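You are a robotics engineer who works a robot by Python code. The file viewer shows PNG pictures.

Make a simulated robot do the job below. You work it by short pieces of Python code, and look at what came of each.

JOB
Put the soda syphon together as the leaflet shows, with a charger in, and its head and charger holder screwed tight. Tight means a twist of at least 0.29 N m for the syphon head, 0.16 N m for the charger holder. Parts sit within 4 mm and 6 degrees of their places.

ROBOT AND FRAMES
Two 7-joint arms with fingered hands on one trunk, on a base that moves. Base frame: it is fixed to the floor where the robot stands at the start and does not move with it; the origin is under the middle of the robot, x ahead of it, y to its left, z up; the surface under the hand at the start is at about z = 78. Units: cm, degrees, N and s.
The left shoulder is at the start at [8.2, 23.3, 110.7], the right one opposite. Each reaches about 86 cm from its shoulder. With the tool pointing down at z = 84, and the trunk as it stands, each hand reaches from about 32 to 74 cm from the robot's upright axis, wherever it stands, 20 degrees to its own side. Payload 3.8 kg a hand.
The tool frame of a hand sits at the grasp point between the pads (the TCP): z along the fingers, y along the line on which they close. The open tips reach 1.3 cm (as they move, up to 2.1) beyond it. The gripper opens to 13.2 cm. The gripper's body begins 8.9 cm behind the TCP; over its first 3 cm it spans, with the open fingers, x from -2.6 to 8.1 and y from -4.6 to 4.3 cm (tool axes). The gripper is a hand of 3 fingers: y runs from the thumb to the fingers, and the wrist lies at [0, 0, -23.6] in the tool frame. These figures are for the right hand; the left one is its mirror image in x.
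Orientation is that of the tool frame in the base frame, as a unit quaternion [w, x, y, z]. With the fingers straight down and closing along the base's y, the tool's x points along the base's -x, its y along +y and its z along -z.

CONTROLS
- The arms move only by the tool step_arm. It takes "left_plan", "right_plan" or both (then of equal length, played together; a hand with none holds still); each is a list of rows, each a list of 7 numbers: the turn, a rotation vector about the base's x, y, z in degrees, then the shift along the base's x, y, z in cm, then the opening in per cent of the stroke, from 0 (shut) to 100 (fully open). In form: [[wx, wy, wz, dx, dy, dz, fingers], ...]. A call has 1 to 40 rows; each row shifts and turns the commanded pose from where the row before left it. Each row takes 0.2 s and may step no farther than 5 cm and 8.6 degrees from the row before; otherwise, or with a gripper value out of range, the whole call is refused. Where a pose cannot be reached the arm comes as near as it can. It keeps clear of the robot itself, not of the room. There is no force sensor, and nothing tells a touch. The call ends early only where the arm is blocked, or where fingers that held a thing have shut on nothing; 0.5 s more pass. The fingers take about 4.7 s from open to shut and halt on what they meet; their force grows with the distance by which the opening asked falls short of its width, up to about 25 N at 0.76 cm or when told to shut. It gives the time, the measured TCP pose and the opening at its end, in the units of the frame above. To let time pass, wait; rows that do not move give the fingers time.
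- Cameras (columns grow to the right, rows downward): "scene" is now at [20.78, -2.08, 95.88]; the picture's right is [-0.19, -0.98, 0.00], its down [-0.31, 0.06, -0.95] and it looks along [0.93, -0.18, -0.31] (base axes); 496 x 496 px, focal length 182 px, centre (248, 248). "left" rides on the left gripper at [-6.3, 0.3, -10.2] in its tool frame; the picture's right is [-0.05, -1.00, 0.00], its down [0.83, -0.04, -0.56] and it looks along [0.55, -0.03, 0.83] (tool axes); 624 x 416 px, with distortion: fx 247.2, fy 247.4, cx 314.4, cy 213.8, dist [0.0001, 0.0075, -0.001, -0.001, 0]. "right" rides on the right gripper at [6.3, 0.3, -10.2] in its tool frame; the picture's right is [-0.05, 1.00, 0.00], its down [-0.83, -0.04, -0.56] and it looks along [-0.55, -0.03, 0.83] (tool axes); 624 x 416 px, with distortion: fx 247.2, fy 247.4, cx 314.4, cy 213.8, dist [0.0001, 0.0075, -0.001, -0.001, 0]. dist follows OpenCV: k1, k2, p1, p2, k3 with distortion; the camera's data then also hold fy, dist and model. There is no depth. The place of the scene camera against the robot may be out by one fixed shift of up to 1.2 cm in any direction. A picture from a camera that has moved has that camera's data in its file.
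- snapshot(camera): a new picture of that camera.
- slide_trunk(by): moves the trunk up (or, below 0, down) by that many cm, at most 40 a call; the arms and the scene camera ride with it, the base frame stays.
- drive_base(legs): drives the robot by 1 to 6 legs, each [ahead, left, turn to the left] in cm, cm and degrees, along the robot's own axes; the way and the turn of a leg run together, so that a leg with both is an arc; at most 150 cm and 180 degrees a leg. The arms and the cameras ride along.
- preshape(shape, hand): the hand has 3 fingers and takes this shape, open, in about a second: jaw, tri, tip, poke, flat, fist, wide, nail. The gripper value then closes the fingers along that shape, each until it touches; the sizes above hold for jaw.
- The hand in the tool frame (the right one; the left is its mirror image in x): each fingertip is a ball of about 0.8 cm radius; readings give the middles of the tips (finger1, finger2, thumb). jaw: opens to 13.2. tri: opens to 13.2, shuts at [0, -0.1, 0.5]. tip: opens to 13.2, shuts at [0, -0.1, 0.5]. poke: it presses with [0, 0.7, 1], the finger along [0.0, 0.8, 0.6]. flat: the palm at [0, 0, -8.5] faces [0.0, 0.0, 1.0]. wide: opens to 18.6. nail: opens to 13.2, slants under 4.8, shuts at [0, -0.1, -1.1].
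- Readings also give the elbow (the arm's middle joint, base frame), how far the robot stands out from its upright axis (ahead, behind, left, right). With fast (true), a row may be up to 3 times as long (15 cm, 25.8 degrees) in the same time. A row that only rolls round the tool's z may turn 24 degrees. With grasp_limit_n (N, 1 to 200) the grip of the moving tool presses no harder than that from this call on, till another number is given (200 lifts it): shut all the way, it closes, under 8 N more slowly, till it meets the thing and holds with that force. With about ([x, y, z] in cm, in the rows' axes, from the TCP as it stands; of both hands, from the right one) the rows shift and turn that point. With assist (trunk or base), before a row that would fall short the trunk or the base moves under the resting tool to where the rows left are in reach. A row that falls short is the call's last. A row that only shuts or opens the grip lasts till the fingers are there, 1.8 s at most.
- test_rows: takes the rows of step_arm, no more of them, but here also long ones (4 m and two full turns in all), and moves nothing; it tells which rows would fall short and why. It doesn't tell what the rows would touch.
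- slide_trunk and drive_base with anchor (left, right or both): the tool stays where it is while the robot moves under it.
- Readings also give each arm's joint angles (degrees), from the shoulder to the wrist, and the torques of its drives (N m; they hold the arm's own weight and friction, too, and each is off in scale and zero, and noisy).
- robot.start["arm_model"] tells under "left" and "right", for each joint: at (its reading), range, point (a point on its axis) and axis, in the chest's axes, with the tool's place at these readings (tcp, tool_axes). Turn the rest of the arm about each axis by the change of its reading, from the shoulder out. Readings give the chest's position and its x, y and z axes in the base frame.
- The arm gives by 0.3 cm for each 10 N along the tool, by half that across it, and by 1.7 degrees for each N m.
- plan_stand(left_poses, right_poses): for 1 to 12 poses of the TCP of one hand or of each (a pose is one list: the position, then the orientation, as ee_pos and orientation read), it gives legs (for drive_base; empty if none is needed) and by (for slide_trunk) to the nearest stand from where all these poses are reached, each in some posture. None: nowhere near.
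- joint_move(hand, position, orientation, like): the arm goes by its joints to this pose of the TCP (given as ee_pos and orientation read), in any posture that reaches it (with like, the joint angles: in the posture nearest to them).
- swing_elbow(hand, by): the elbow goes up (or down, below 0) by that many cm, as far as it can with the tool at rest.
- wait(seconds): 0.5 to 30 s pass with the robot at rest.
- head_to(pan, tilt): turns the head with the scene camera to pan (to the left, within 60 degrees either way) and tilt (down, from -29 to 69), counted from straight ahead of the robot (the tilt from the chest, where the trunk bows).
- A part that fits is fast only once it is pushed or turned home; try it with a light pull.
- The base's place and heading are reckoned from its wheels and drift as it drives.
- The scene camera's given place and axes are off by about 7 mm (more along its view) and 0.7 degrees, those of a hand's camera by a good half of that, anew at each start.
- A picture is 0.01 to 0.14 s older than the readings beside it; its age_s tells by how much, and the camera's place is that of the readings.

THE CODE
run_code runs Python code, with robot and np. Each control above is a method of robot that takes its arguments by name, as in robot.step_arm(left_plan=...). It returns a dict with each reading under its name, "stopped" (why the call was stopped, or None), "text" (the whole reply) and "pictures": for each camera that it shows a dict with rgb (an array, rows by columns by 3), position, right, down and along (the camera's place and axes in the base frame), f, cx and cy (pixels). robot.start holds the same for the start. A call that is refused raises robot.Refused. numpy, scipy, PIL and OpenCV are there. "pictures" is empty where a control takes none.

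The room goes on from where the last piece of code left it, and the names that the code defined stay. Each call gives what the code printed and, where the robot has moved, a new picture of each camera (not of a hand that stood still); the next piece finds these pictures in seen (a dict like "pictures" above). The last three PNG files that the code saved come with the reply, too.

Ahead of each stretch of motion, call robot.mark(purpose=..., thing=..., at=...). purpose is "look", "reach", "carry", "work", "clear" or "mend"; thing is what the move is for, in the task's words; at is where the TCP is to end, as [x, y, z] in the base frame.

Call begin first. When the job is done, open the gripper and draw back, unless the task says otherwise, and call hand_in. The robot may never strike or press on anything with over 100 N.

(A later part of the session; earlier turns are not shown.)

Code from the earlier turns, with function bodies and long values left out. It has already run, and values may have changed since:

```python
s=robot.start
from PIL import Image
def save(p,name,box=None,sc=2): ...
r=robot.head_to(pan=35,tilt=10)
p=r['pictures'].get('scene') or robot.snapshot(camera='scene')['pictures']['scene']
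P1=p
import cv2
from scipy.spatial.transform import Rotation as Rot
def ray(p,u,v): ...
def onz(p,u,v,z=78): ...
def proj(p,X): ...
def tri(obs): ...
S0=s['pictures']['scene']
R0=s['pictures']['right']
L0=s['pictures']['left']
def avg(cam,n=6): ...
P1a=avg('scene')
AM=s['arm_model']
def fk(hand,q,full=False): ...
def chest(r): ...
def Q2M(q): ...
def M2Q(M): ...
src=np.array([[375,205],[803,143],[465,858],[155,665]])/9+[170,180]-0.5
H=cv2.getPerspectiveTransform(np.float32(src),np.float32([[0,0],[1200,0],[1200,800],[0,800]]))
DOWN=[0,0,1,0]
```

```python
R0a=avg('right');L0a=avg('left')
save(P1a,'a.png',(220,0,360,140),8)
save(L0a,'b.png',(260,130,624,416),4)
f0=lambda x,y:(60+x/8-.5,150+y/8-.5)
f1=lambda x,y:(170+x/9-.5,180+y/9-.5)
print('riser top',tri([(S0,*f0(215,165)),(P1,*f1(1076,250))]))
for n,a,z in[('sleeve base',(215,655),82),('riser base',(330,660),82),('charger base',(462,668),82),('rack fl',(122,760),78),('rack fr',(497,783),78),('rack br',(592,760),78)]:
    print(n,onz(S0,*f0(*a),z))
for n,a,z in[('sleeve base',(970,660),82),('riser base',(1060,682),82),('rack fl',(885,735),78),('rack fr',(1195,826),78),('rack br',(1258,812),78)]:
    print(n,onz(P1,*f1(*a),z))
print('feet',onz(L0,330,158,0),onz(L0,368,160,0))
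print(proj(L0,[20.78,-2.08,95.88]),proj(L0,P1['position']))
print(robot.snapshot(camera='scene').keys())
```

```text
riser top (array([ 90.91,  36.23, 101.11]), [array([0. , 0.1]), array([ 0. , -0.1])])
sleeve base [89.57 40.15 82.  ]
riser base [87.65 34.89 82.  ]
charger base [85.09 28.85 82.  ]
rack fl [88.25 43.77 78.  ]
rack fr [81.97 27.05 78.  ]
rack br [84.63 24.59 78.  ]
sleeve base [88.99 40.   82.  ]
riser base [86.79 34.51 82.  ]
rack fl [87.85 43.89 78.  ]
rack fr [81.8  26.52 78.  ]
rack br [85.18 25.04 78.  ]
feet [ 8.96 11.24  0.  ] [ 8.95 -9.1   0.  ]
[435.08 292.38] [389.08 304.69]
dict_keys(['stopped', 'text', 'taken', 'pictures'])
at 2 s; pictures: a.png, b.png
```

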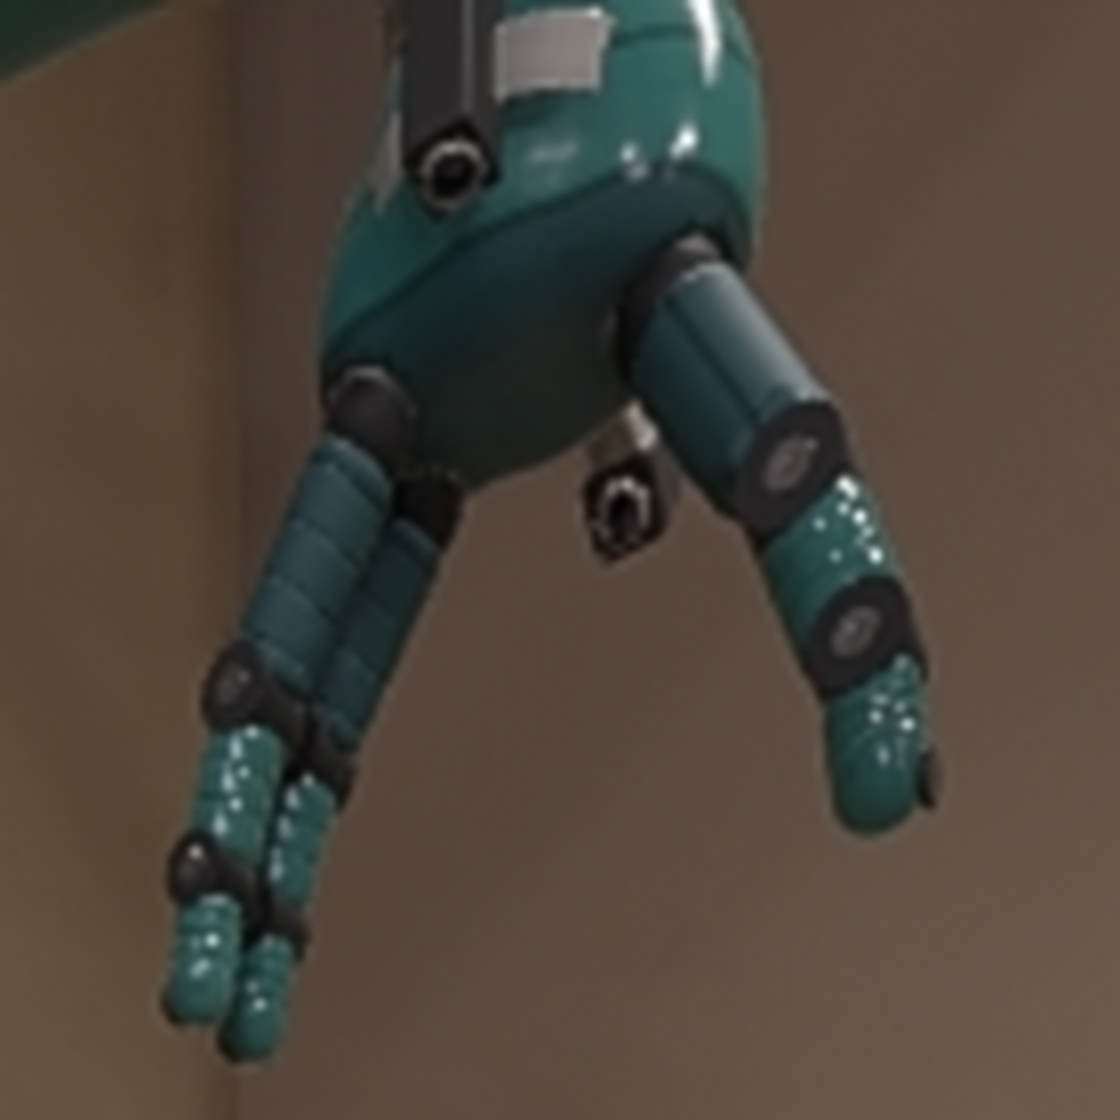

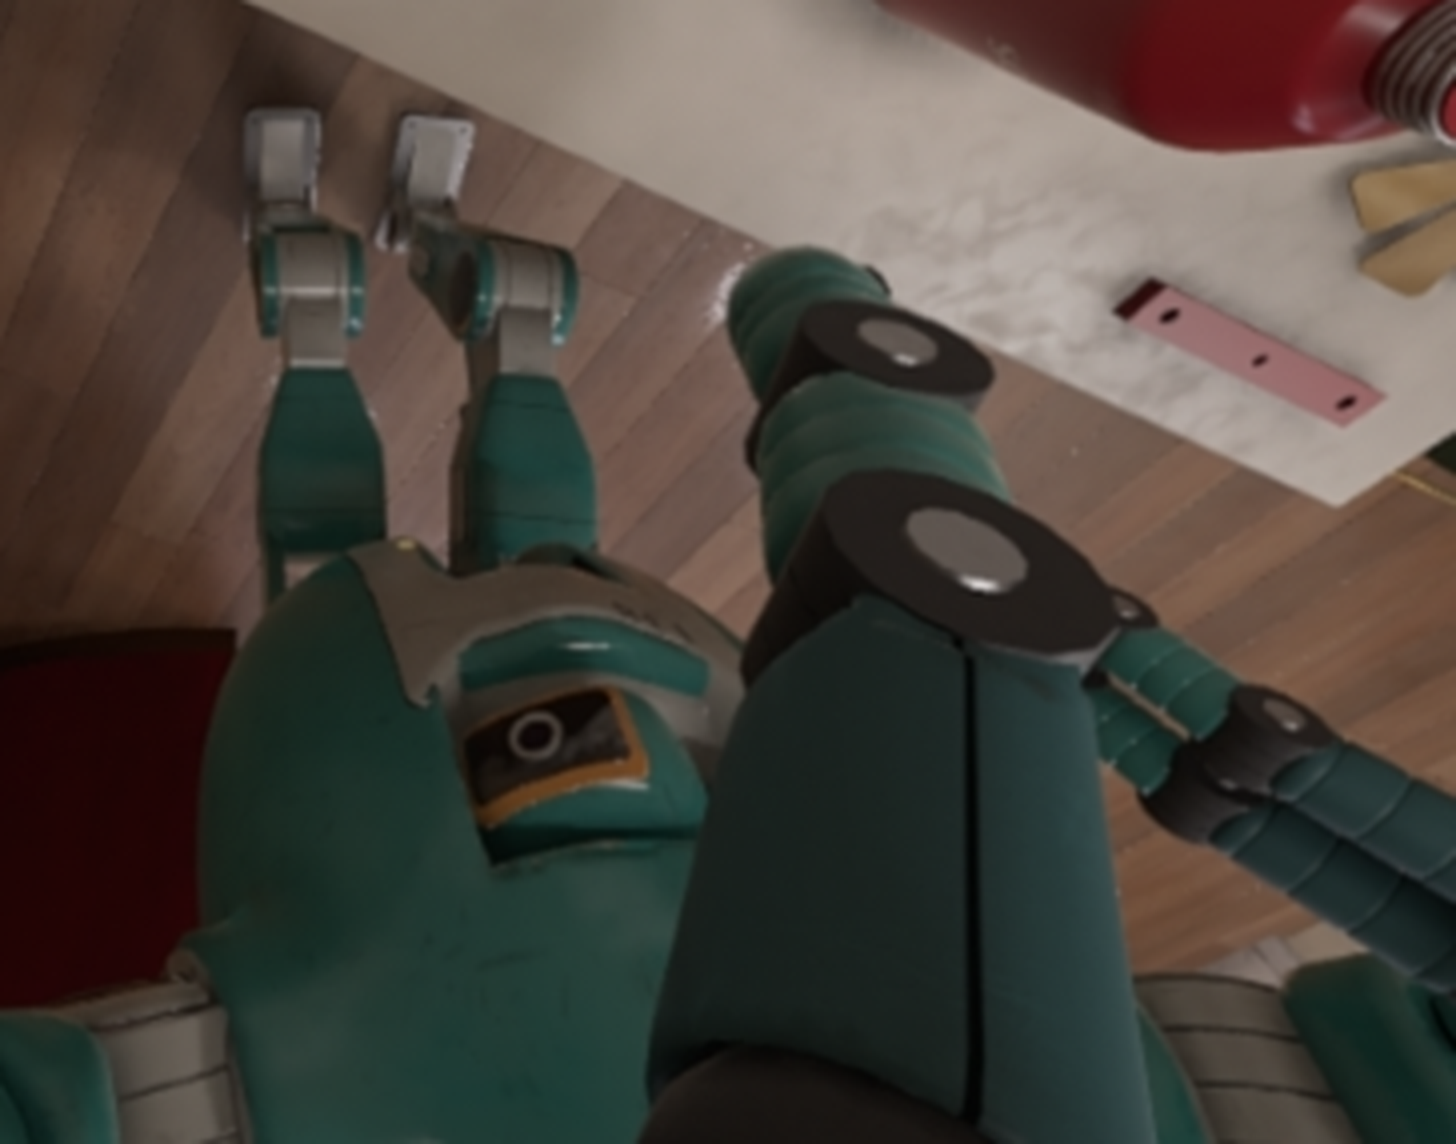

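```python
print('leaflet corner',tri([(S0,44/3-.5,440/3-.5),(P1,*f1(803,143))]))
print('lamp',onz(S0,433,435,0),onz(S0,480,495,0))
robot.mark(purpose="reach",thing="soda syphon parts",at=[66.0,-6.5,123.4])
r=robot.slide_trunk(by=8)
print(r['text'])
```

```text
leaflet corner (array([ 78.18,  42.95, 105.1 ]), [array([0.1, 0.3]), array([ 0. , -0.2])])
lamp [ 52.64 -85.     0.  ] [ 37.47 -82.84   0.  ]
time_s: 3.1
left_ee_pos: [50.65, 21.68, 123.04]
left_orientation: [-0.002, 0.0, 1.0, -0.002]
left_finger_gap: 13.16
left_shape: jaw
left_fingertips: [[-1.24, 7.41, 0.5], [1.18, 7.41, 0.47], [-0.02, -7.52, 0.35]]
left_joint angles: [117.6, 58.1, -68.5, 69.7, -72.3, 114.9, -47.1]
left_joint torques: [13.37, 3.83, 4.37, -0.32, 0.16, 0.24, -0.02]
left_elbow: [29.0, 37.81, 133.4]
right_ee_pos: [36.14, -9.47, 114.37]
right_orientation: [-0.001, 0.0, 1.0, -0.001]
right_finger_gap: 13.18
right_shape: jaw
right_fingertips: [[1.2, 7.36, 0.5], [-1.24, 7.33, 0.54], [0.05, -7.49, 0.43]]
right_joint angles: [99.1, 48.6, -44.5, 110.7, 109.3, -115.0, -0.5]
right_joint torques: [10.09, 5.95, 5.21, -2.74, 0.18, -0.25, 0.01]
right_elbow: [33.1, -36.01, 124.82]
trunk travel left (down, up): [-47.1, 1.1]
robot x, y, heading: [-0.13, 0.11, 0.2]
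stands out: [59.3, 28.0, 44.6, 43.1]
chest position: [-0.57, -0.06, 117.41]
chest axes: [[0.9841, 0.0, -0.1774], [0.0, 1.0, 0.0], [0.1774, 0.0, 0.9841]]
head pan, tilt: [34.9, 9.9]
at 3 s; pictures: scene, right, left
```

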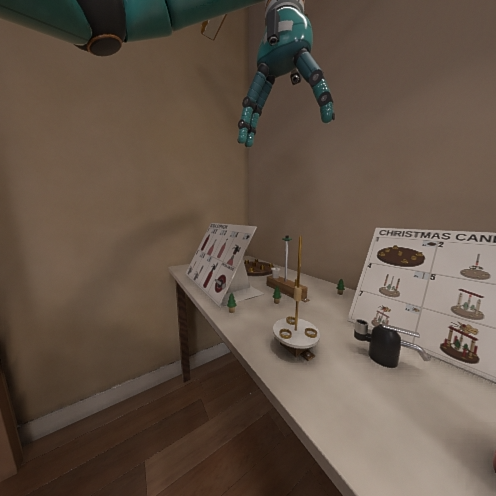

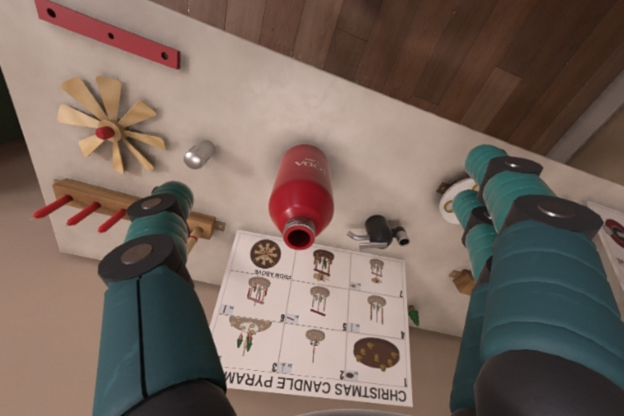

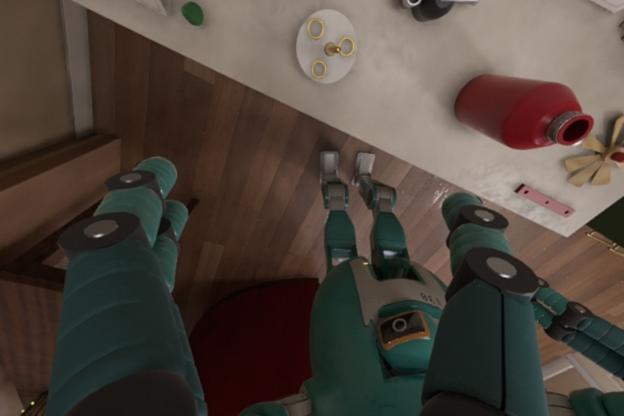

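```python
r1=r
P2=avg('scene');R1=avg('right');L1=avg('left')
for p in(P2,R1,L1):print(p['position'],p['along'])
save(P2,'a.png',(170,210,330,330),9)
save(R1,'b.png',(170,120,430,270),6)
save(L1,'c.png',(380,0,624,200),6)
```

```text
[ 20.2    6.45 108.15] [ 0.81  0.56 -0.17]
[ 29.87  -9.15 124.56] [ 0.55 -0.03 -0.83]
[ 56.88  22.11 133.3 ] [-0.56 -0.03 -0.83]
at 3 s; pictures: a.png, b.png, c.png
```

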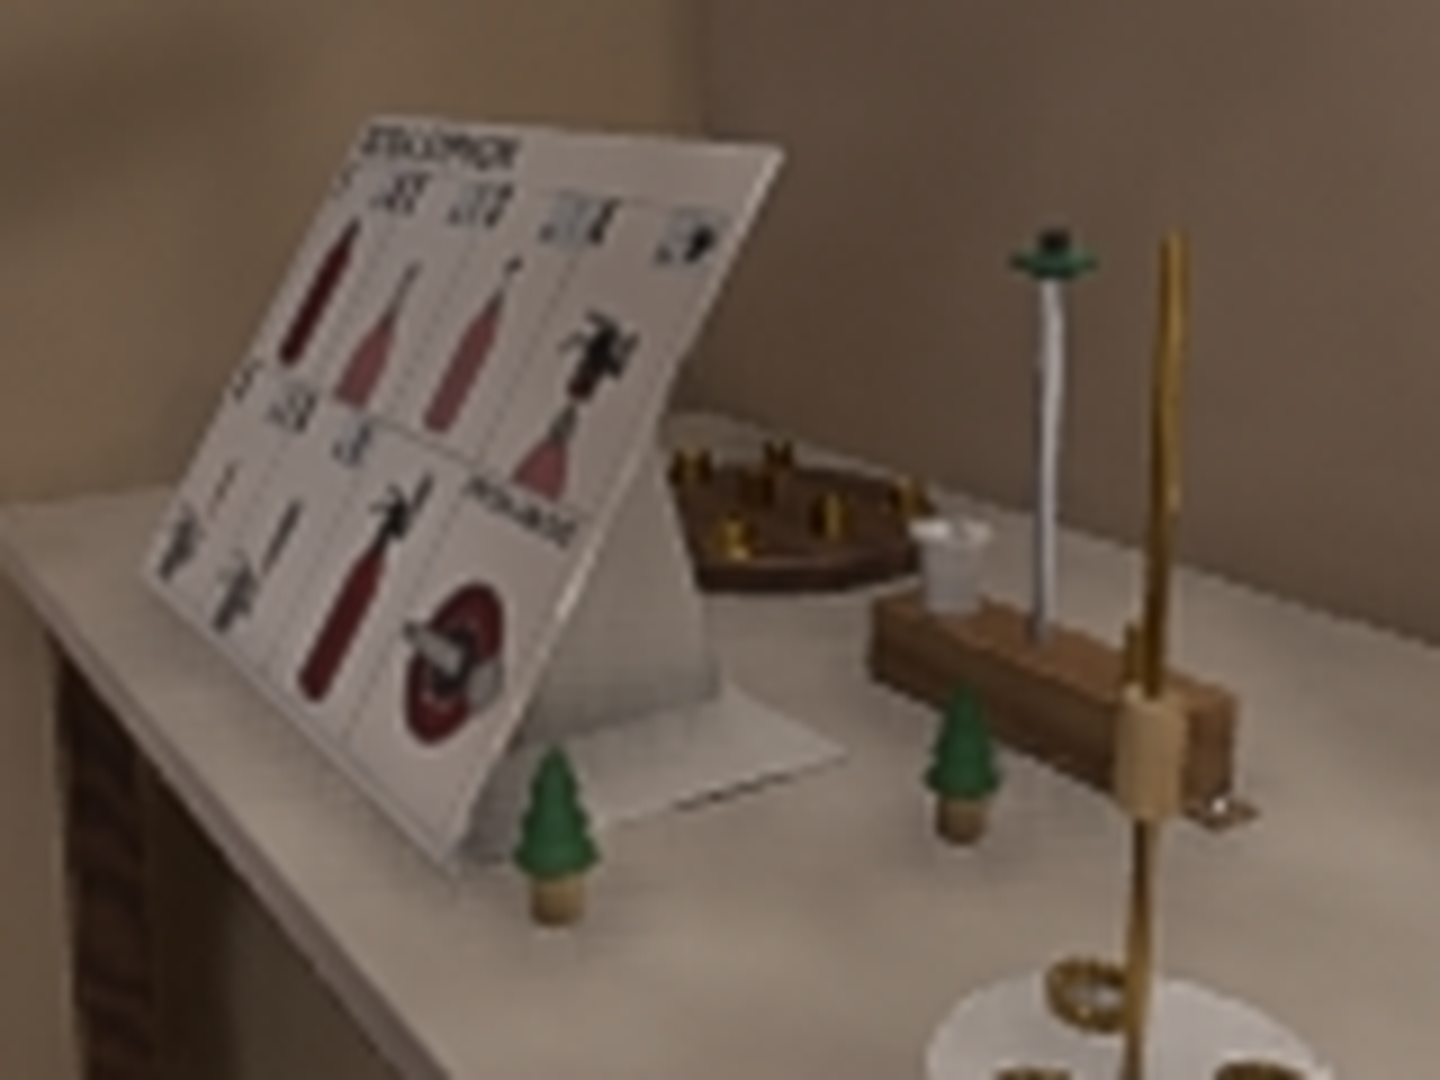

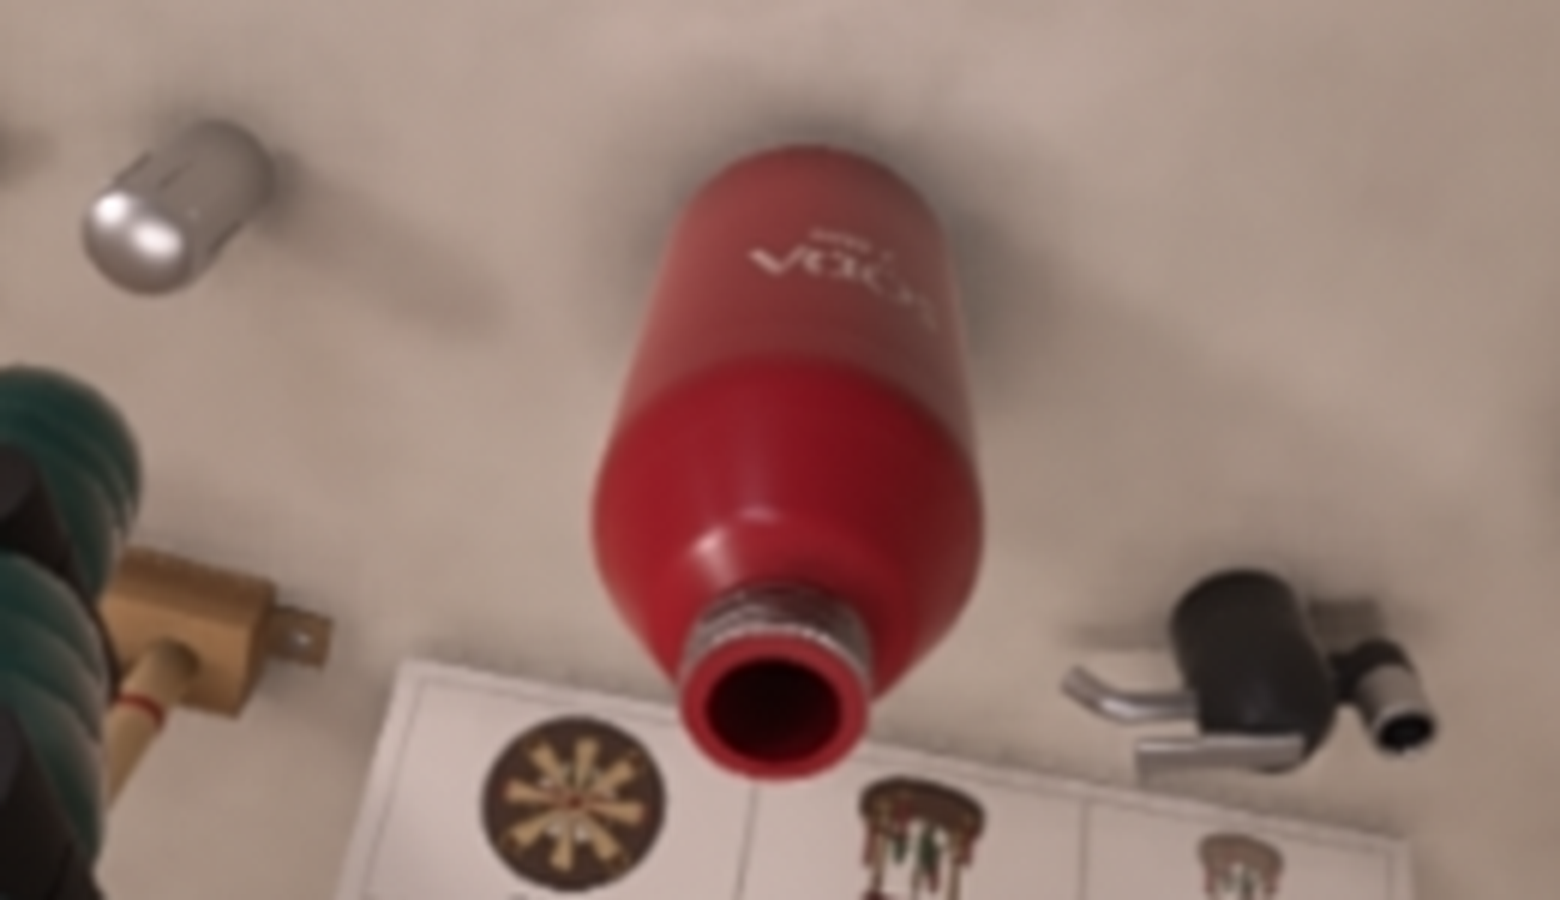

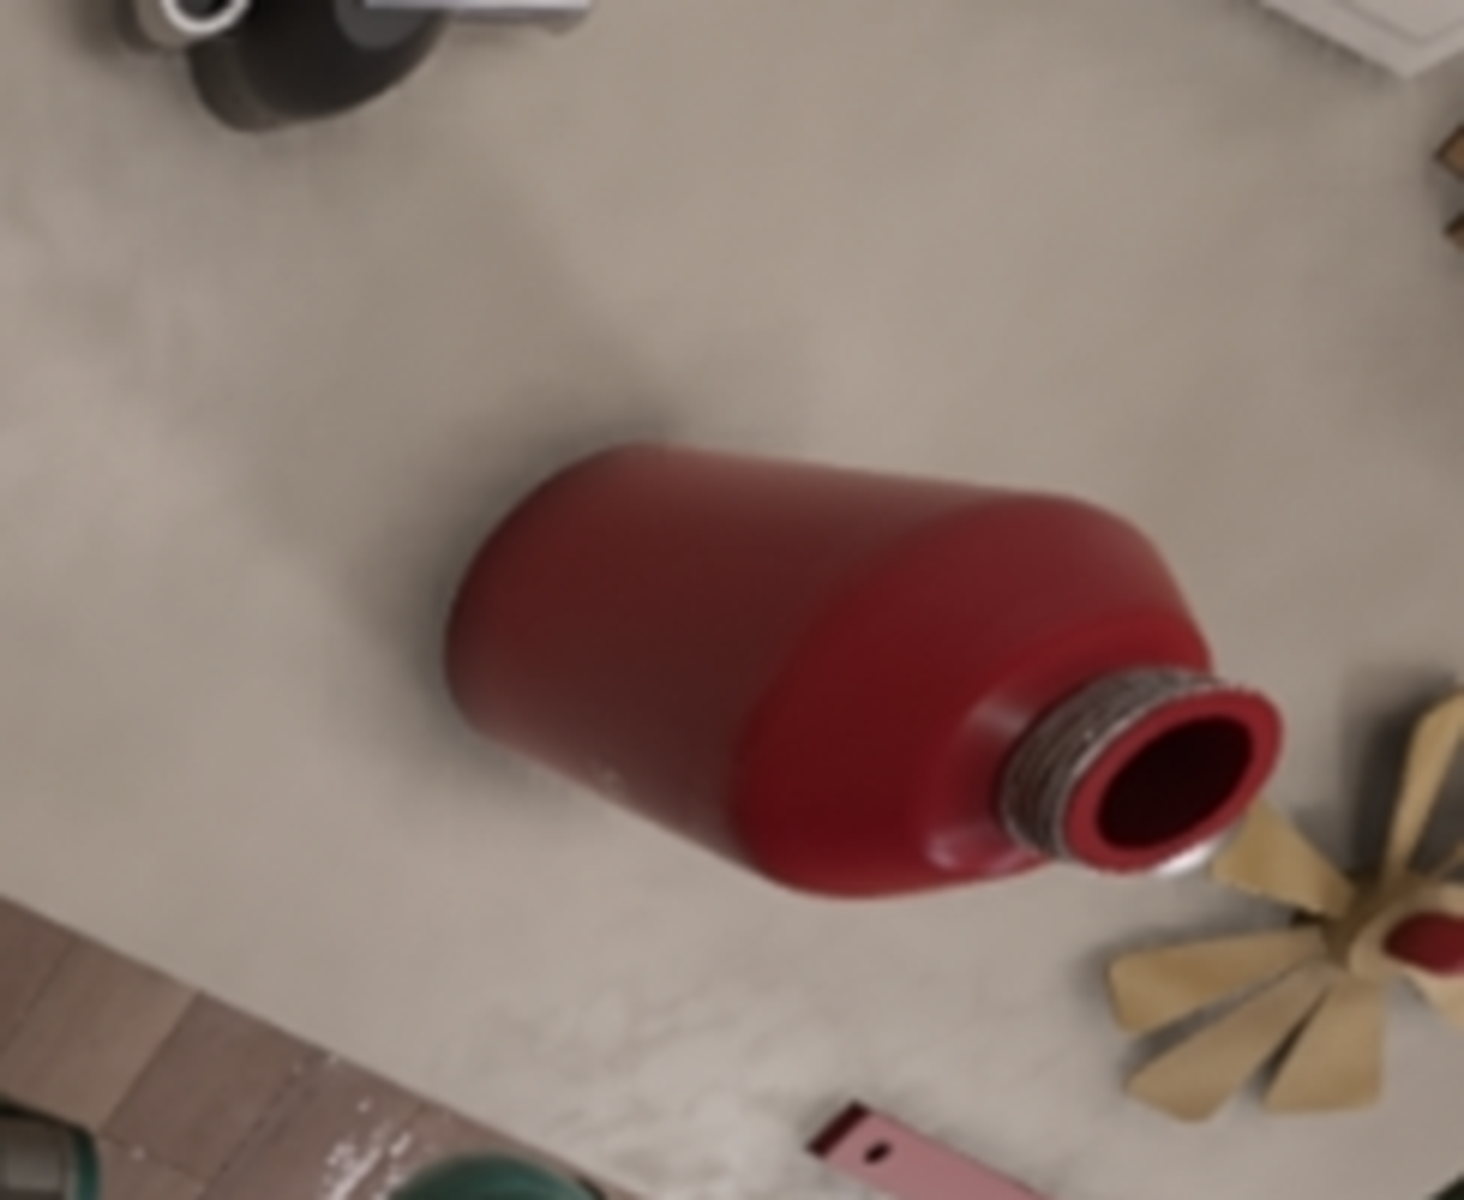

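```python
def F(x0,y0,sc): return lambda x,y:(x0+x/sc-.5,y0+y/sc-.5)
f2=F(170,210,9);fr1=F(170,120,6);fl1=F(380,0,6);fr0=F(250,210,7);f3=F(0,0,3)
U=np.array([.932,-.363,0]);V=np.array([.363,.932,0])
T={}
for n,o in {'leafTR':[(S0,*f3(44,440)),(P1,*f1(803,143)),(P2,*f2(786,150))],
'leafTL':[(P1,*f1(375,205)),(P2,*f2(368,118))],
'leafBR':[(P1,*f1(465,858)),(P2,*f2(447,866))],
'leaffoot':[(S0,*f3(212,759)),(P1,*f1(868,783)),(P2,*f2(846,750))],
'risertop':[(S0,*f0(215,165)),(P1,*f1(1076,250)),(P2,*f2(1055,232))],
'sleevetop':[(P1,*f1(970,582)),(P2,*f2(950,531))],
'riserbase':[(S0,*f0(330,660)),(P1,*f1(1060,682)),(P2,*f2(1039,644))],
'rodtop':[(S0,*f3(217,397)),(P1,*f1(1217,35)),(P2,*f2(1174,232))],
'treebase':[(P1,*f1(575,897)),(P2,*f2(557,922))],
'tree2top':[(S0,*f0(188,662)),(P1,*f1(990,680)),(P2,*f2(967,682))],
'mouth':[(R0,*fr0(312,550)),(R1,*fr1(773,710)),(L1,*fl1(1175,783))],
'socket':[(R0,*fr0(1166,414)),(R1,*fr1(1402,733)),(L1,*fl1(205,0))],
'redbar hole':[(R0,265/2-.5,114/2-.5),(L1,*fl1(880,1152)),(L0,260+1169/4-.5,130+316/4-.5)],
'candle leaflet corner':[(R1,*fr1(402,660)),(L1,*fl1(1408,78))],
}.items():
    X,e=tri(o);T[n]=X;print(n,X,'uv',np.round([X@U,X@V],1),e)
cp,cR=chest(r1);print(cp+cR@AM['left']['point'][1])
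```

```text
leafTR [ 75.6   41.2  104.67] uv [55.5 65.8] [array([-1.4,  0.3]), array([0.4, 0.1]), array([ 0.2, -0.4])]
leafTL [ 88.44  78.41 104.66] uv [ 54.  105.2] [array([ 0.1, -0. ]), array([-0.1, -0. ])]
leafBR [61.53 47.13 78.27] uv [40.2 66.3] [array([-0.2, -0. ]), array([0.2, 0. ])]
leaffoot [81.27 41.13 77.4 ] uv [60.8 67.8] [array([-1. ,  0.2]), array([-0. ,  0.3]), array([ 0.6, -0.4])]
risertop [ 87.51  34.69 100.81] uv [69.  64.1] [array([-1.1,  0.3]), array([0.3, 0.2]), array([ 0.4, -0.5])]
sleevetop [89.31 40.35 85.7 ] uv [68.6 70. ] [array([-0.2, -0. ]), array([0.2, 0. ])]
riserbase [86.7  34.47 82.08] uv [68.3 63.6] [array([-0.3,  0.4]), array([ 0. , -0.2]), array([ 0.2, -0.1])]
rodtop [ 58.48  19.45 104.21] uv [47.4 39.4] [array([-1.9,  0.5]), array([0.5, 0.3]), array([ 0.7, -0.7])]
treebase [61.   41.38 78.09] uv [41.8 60.7] [array([-0., -0.]), array([0., 0.])]
tree2top [75.43 32.56 84.43] uv [58.5 57.7] [array([-0.8,  0.8]), array([ 0.2, -0.3]), array([ 0.4, -0.3])]
mouth [ 49.49 -12.31 100.37] uv [50.6  6.5] [array([-0.1,  0.8]), array([-0.7,  0.4]), array([-1.7,  0.3])]
socket [63.46  7.41 85.32] uv [56.5 29.9] [array([0.6, 0.2]), array([ 0.4, -1. ]), array([ 1.7, -1.7])]
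redbar hole [ 29.44 -33.06  78.41] uv [ 39.4 -20.1] [array([-0.5,  0.3]), array([-0.5, -0.3]), array([0.2, 0.3])]
candle leaflet corner [ 63.77 -29.06  78.48] uv [70.  -3.9] [array([ 0.4, -0.5]), array([ 1.5, -0.7])]
[  3.38  23.19 120.11]
at 3 s; pictures: none, as the robot has not moved
```

```python
P2b=avg('scene',16)
src=np.array([f2(368,118),f2(786,150),f2(447,866),f2(140,575)])
H=cv2.getPerspectiveTransform(np.float32(src),np.float32([[0,0],[780,0],[780,600],[0,600]]))
w=cv2.warpPerspective(P2b['rgb'],H,(780,600),flags=cv2.INTER_LANCZOS4)
Image.fromarray(np.clip(w*1.55,0,255).astype(np.uint8)).save('a.png')
print(robot.test_rows(left_plan=[[0,0,30,10,0,-20,50]]))
```

```text
{'stopped': None, 'text': 'every row is in reach\nleft fingertips at the last pose, as now bent (base frame): [[57.6, 28.7, 102.9], [55.5, 27.5, 102.9], [64.0, 15.2, 103.0]]', 'every row is in reach': '', 'left fingertips at the last pose, as now bent (base frame)': [[57.6, 28.7, 102.9], [55.5, 27.5, 102.9], [64.0, 15.2, 103.0]], 'pictures': {}}
at 3 s; pictures: scene, a.png
```

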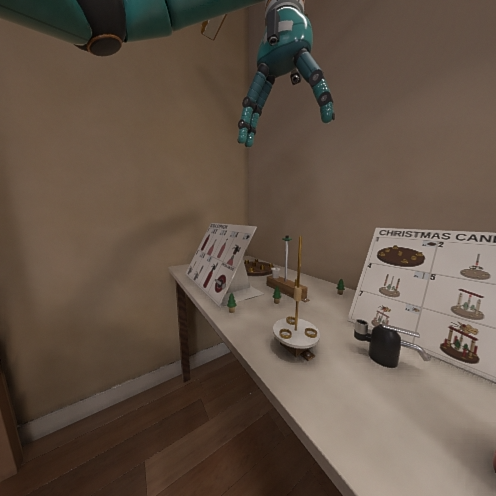

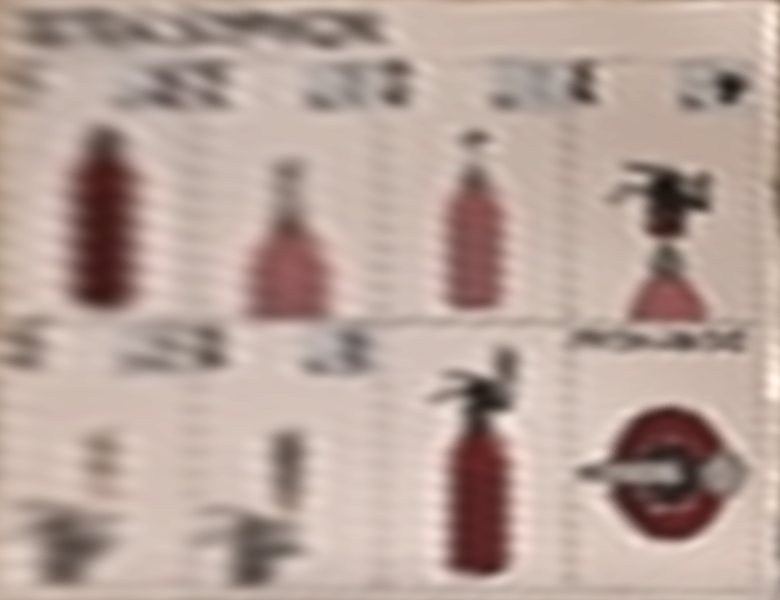

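```python
robot.mark(purpose="reach",thing="soda syphon parts",at=[70.4,-6.4,123.0])
r=robot.drive_base(legs=[[12.1,25.4,-49]])
print(r['text'])
```

```text
time_s: 6.3
left_ee_pos: [69.84, -7.38, 123.3]
left_orientation: [0.0, 0.427, 0.904, -0.001]
left_finger_gap: 13.16
left_shape: jaw
left_fingertips: [[-1.24, 7.41, 0.5], [1.18, 7.41, 0.47], [-0.02, -7.52, 0.35]]
left_joint angles: [117.7, 58.4, -68.4, 70.0, -72.3, 115.0, -46.9]
left_joint torques: [12.98, 4.14, 4.8, -0.59, -0.02, 0.09, -0.13]
left_elbow: [68.79, 19.25, 133.59]
right_ee_pos: [36.47, -16.1, 114.55]
right_orientation: [0.001, 0.427, 0.904, -0.001]
right_finger_gap: 13.18
right_shape: jaw
right_fingertips: [[1.2, 7.36, 0.5], [-1.24, 7.33, 0.54], [0.05, -7.49, 0.43]]
right_joint angles: [99.2, 48.6, -44.4, 110.8, 109.2, -115.0, -0.4]
right_joint torques: [9.95, 5.26, 4.99, -3.1, 0.11, -0.19, 0.02]
right_elbow: [14.17, -30.55, 124.73]
trunk travel left (down, up): [-47.1, 1.1]
robot x, y, heading: [20.81, 17.66, -50.6]
stands out: [59.0, 28.0, 44.8, 43.0]
chest position: [20.64, 18.36, 117.5]
chest axes: [[0.6248, -0.7608, -0.1754], [0.7728, 0.6347, -0.0003], [0.1115, -0.1353, 0.9845]]
head pan, tilt: [34.9, 9.9]
at 6 s; pictures: scene, right, left
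```

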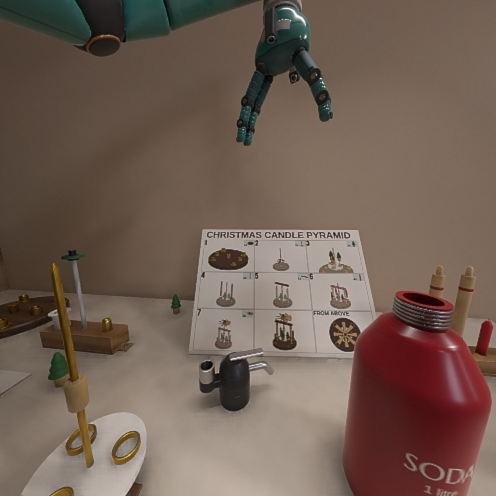

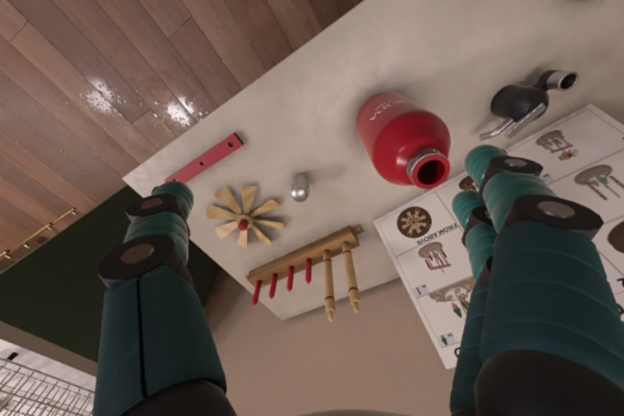

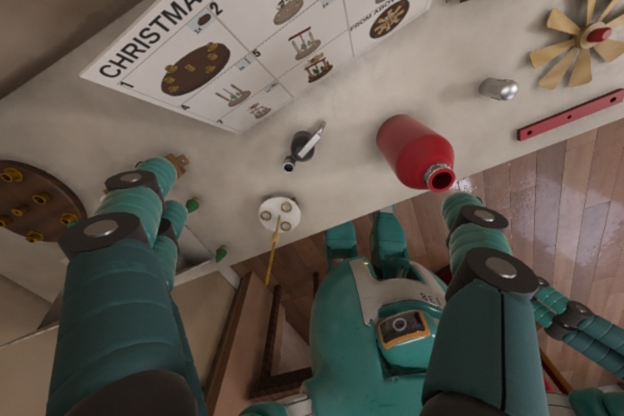

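```python
ST=r
LOG=[]
def shot(tag,cams=('scene','left','right'),n=5):
    d={'tag':tag,'st':{k:v for k,v in ST.items() if k!='pictures'}}
    for c in cams: d[c]=avg(c,n)
    LOG.append(d); return d
A0=shot('A0')
def pose(h): return np.array(ST[h+'_ee_pos'],float),Q2M(ST[h+'_orientation'])
def Rz(a): return Rot.from_euler('z',a,degrees=True).as_matrix()
def down(az,tilt=0,hand='left'):
    """tool down, hand camera toward azimuth az; tilt>0 leans the wrist toward the camera side"""
    c=np.array([np.cos(np.radians(az)),np.sin(np.radians(az)),0]);t=np.radians(tilt)
    z=-np.cos(t)*np.array([0,0,1.])-np.sin(t)*c
    cx=np.cos(t)*c-np.sin(t)*np.array([0,0,1.])
    x=-cx if hand=='left' else cx
    return np.c_[x,np.cross(z,x),z]
GR={'left':100,'right':100}
from scipy.ndimage import gaussian_filter1d
def mkrows(h,wps,step=3.5,astep=7.0,n=None,start=None,sm=0.04):
    """wps: list of (pos, R or None, grip or None). smooth path through them"""
    p0,R0_=start if start else pose(h); g0=GR[h]
    Ps=[p0];Rs=[Rot.from_matrix(R0_)];Gs=[g0];S=[0]
    for p,R,g in wps:
        R=Rs[-1] if R is None else Rot.from_matrix(R); g=Gs[-1] if g is None else g; p=np.array(p,float)
        S.append(S[-1]+max(np.linalg.norm(p-Ps[-1])/step,np.degrees((R*Rs[-1].inv()).magnitude())/astep,abs(g-Gs[-1])/4.5,1e-3))
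        Ps.append(p);Rs.append(R);Gs.append(g)
    from scipy.spatial.transform import Slerp
    sl=Slerp(S,Rot.concatenate(Rs)); N=n or max(1,int(np.ceil(S[-1]*1.2)))
    tt=np.linspace(0,S[-1],401); PP=np.array([np.interp(tt,S,np.array(Ps)[:,i]) for i in range(3)]).T
    if sm and len(wps)>1:
        ext=np.r_[2*PP[0]-PP[:0:-1],PP,2*PP[-1]-PP[-2::-1]]
        PP=gaussian_filter1d(ext,400*sm,axis=0)[400:801]
    x=(np.arange(N)+.5)/N; w=np.minimum(1,np.minimum(x,1-x)/0.15+0.15); u=np.r_[0,np.cumsum(w)/w.sum()]*S[-1]; u[-1]=S[-1]
    P=np.array([np.interp(u,tt,PP[:,i]) for i in range(3)]).T; RR=sl(np.clip(u,0,S[-1])); G=np.interp(u,S,Gs)
    return [[*map(float,np.degrees((RR[i+1]*RR[i].inv()).as_rotvec())),*map(float,P[i+1]-P[i]),float(G[i+1])] for i in range(N)]
def show(h):
    p,R=pose(h); c=-R[:,0] if h=='left' else R[:,0]
    print(h,p,'camaz %.1f'%np.degrees(np.arctan2(c[1],c[0])),'z',np.round(R[:,2],3).tolist(),'gap',ST[h+'_finger_gap'],'\n  q',ST[h+'_joint angles'],'elbow',ST[h+'_elbow'],'\n  tq',ST[h+'_joint torques'],'tips',ST[h+'_fingertips'])
def run(left=None,right=None,**kw):
    global ST
    a={}
    if left is not None:a['left_plan']=left
    if right is not None:a['right_plan']=right
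    r=robot.step_arm(**a,**kw); ST={**ST,**r}
    for h,rows in(('left',left),('right',right)):
        if rows is not None: GR[h]=rows[-1][6]; show(h)
    extra=[l for l in r['text'].split('\n') if not l.startswith(('left_','right_','chest axes','stands out','head pan','trunk travel'))]
    print('stopped:',r['stopped'],extra)
    return r
def test(h,rows): 
    print(len(rows),'rows;',robot.test_rows(**{h+'_plan':rows})['text'])
SL=np.array([89.3,40.35,85.2])
Rs_=down(68.7,12)
rows=mkrows('left',[(SL-Rs_[:,2]*23,Rs_,46)])
test('left',rows)
test('left',mkrows('left',[(SL-Rs_[:,2]*23,Rs_,46),(SL,None,None)]))
save(A0['scene'],'a.png',(0,230,300,430),5)
save(A0['left'],'b.png',(140,0,624,300),3)
save(A0['right'],'c.png',(150,50,624,330),3)
```

```text
21 rows; every row is in reach
left fingertips at the last pose, as now bent (base frame): [[84.4, 48.5, 107.0], [83.6, 46.3, 107.5], [97.9, 42.0, 107.4]]
29 rows; every row is in reach
left fingertips at the last pose, as now bent (base frame): [[82.6, 44.0, 84.5], [81.8, 41.8, 85.0], [96.1, 37.5, 84.9]]
at 6 s; pictures: scene, a.png, b.png, c.png
```

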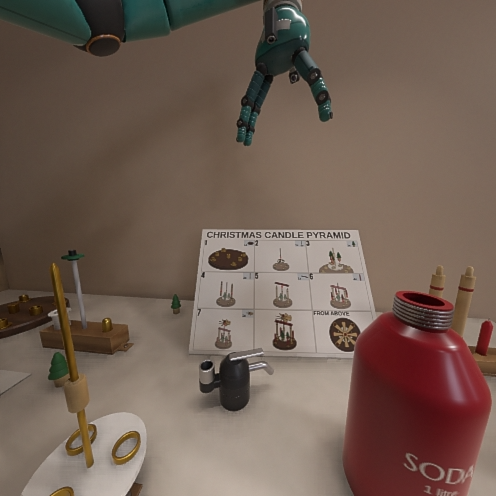

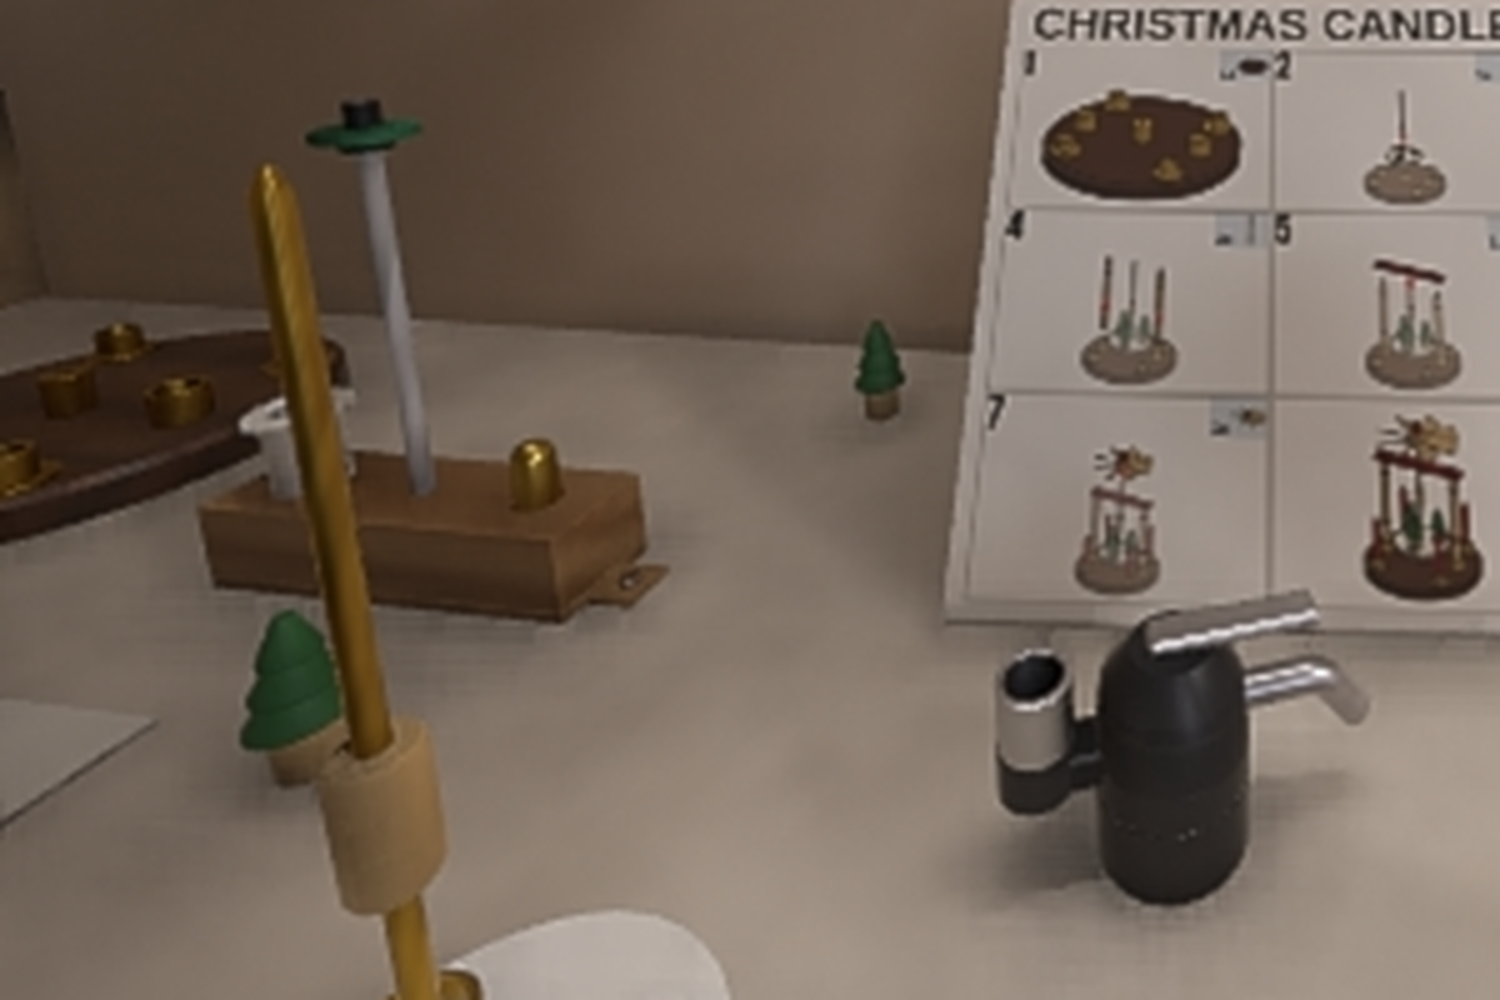

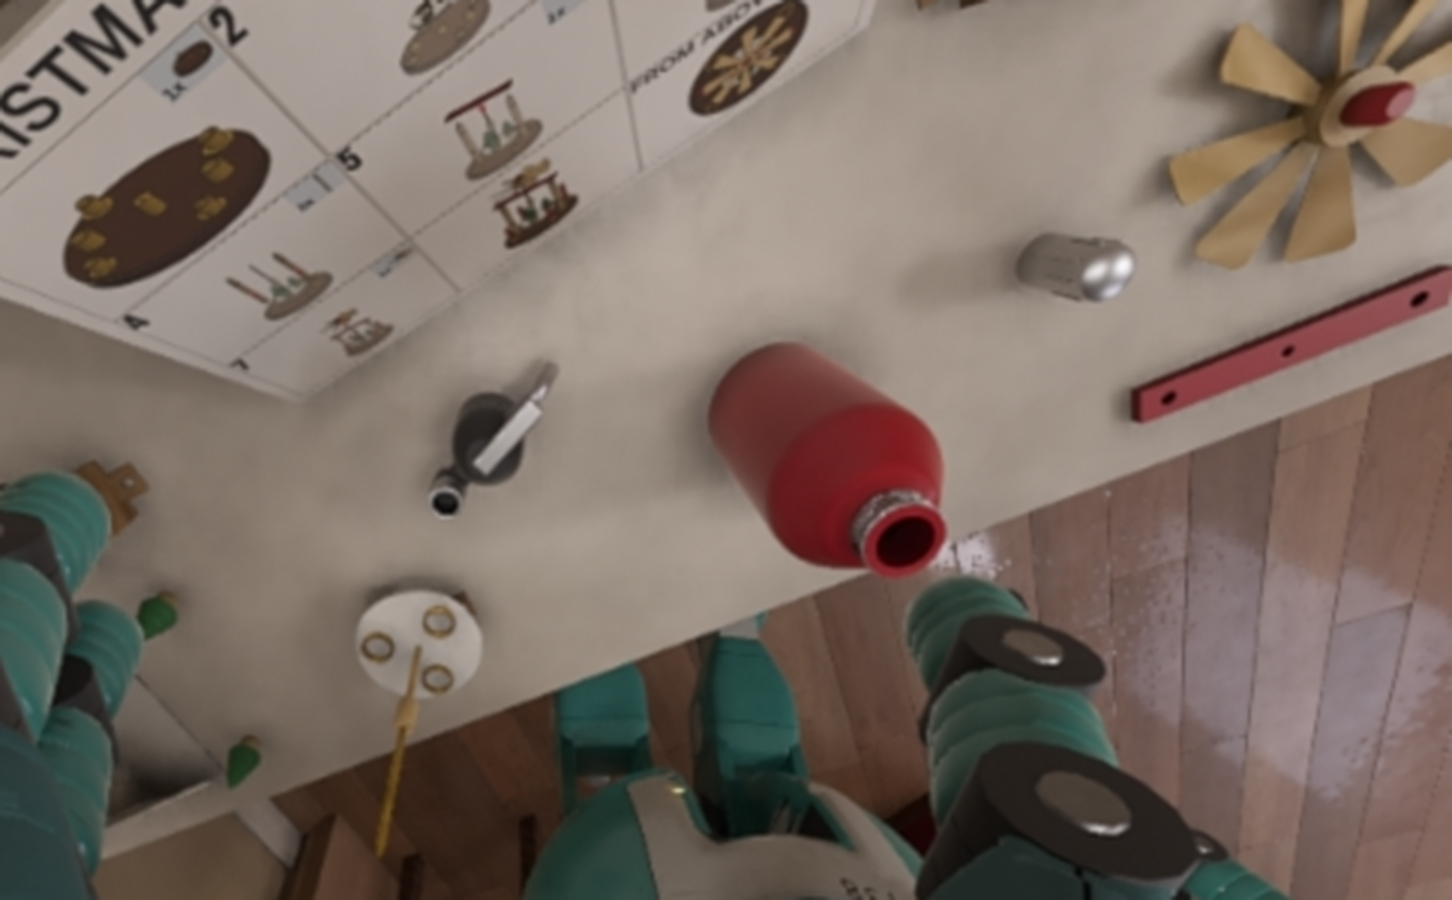

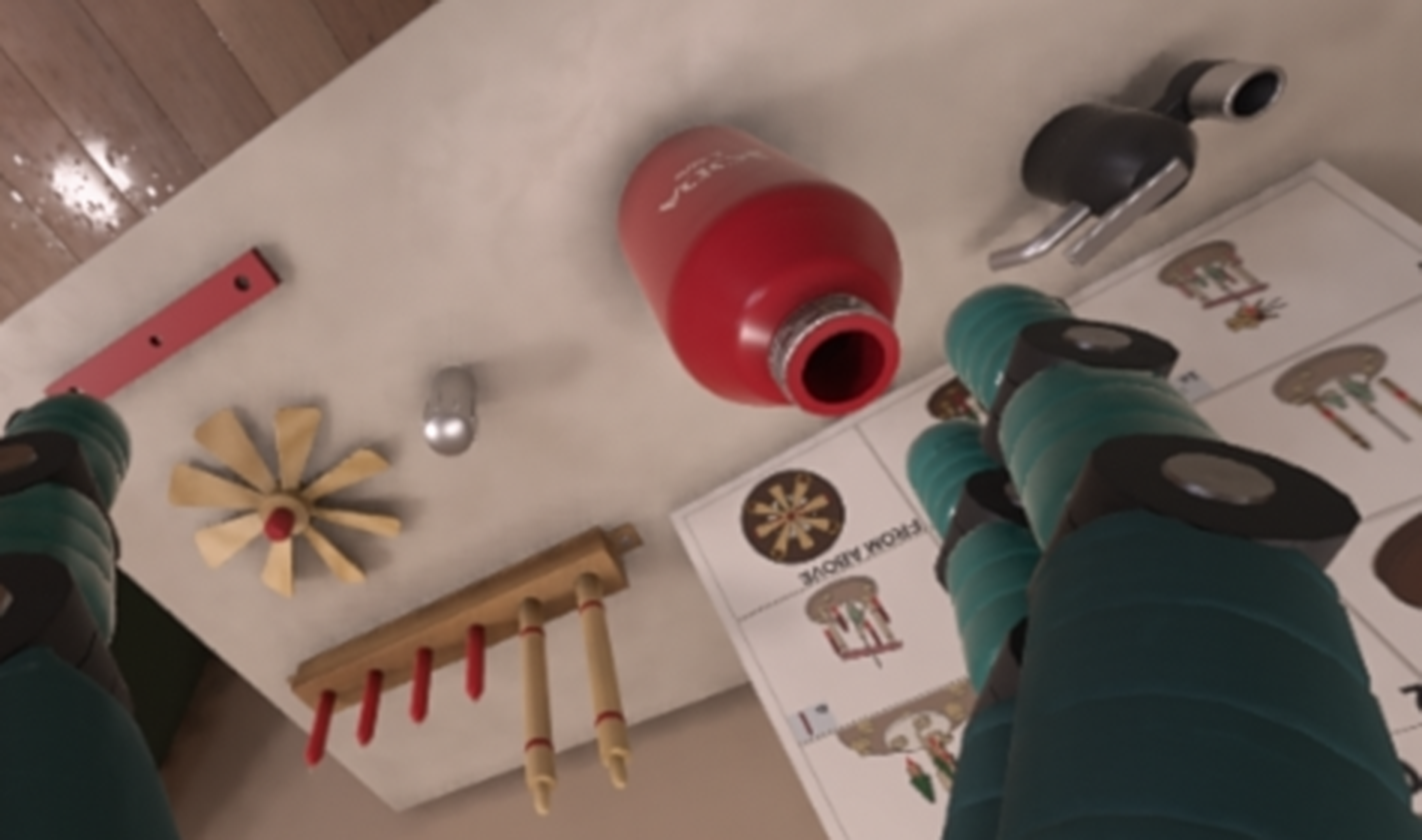

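```python
fa=F(0,230,5);fb=F(140,0,3);fc=F(150,50,3)
print('mouth',tri([(A0['left'],*fb(905,541)),(A0['right'],*fc(843,364)),(A0['scene'],424,299)]))
print('socket',tri([(A0['left'],*fb(446,502)),(A0['right'],*fc(1255,92)),(A0['scene'],*fa(1035,677))]))
print('rod',tri([(A0['left'],*fb(383,852)),(A0['scene'],*fa(268,167))]))
print('riser',proj(A0['scene'],T['risertop']),fa(361,103))
robot.mark(purpose="reach",thing="sleeve (measuring tube)",at=list(SL))
ST={**ST,**robot.head_to(pan=60,tilt=12)}
rows=mkrows('left',[(SL-Rs_[:,2]*25+np.array([-1,-6,6]),down(55,10),50),(SL-Rs_[:,2]*22,Rs_,46)])
r=run(left=rows)
A1=shot('A1',('scene','left'))
save(A1['scene'],'a.png',(0,100,330,400),4)
save(A1['left'],'b.png',None,2)
```

```text
mouth (array([ 49.19, -12.74, 100.7 ]), [array([0.1, 1.8]), array([-0.7,  3. ]), array([-1.6,  2.4])])
socket (array([63.99,  6.31, 85.55]), [array([1.3, 0.2]), array([-0.6,  3.6]), array([-2.9,  1.7])])
rod (array([ 57.28,  18.08, 104.5 ]), [array([ 0.3, -1.1]), array([-2.4, -1.5])])
riser [ 63.45 250.24] (71.7, 250.1)
left [ 90.74  44.61 106.7 ] camaz 68.5 z [-0.077, -0.194, -0.978] gap 6.17 
  q [107.1, 122.6, -103.8, 64.2, -63.7, 95.5, -8.3] elbow [62.98, 52.63, 127.4] 
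  tq [0.22, -0.66, 4.54, -1.13, 0.26, 0.06, -0.13] tips [[-1.18, 3.91, 0.56], [1.19, 3.97, 0.5], [0.04, -4.01, 0.47]]
stopped: None ['time_s: 12.1', "left joints allow a turn about the tool's z of: [160.0, -180.0]", 'robot x, y, heading: [20.83, 17.67, -50.6]', 'chest position: [20.61, 18.36, 117.51]']
at 12 s; pictures: scene, left, a.png, b.png
```

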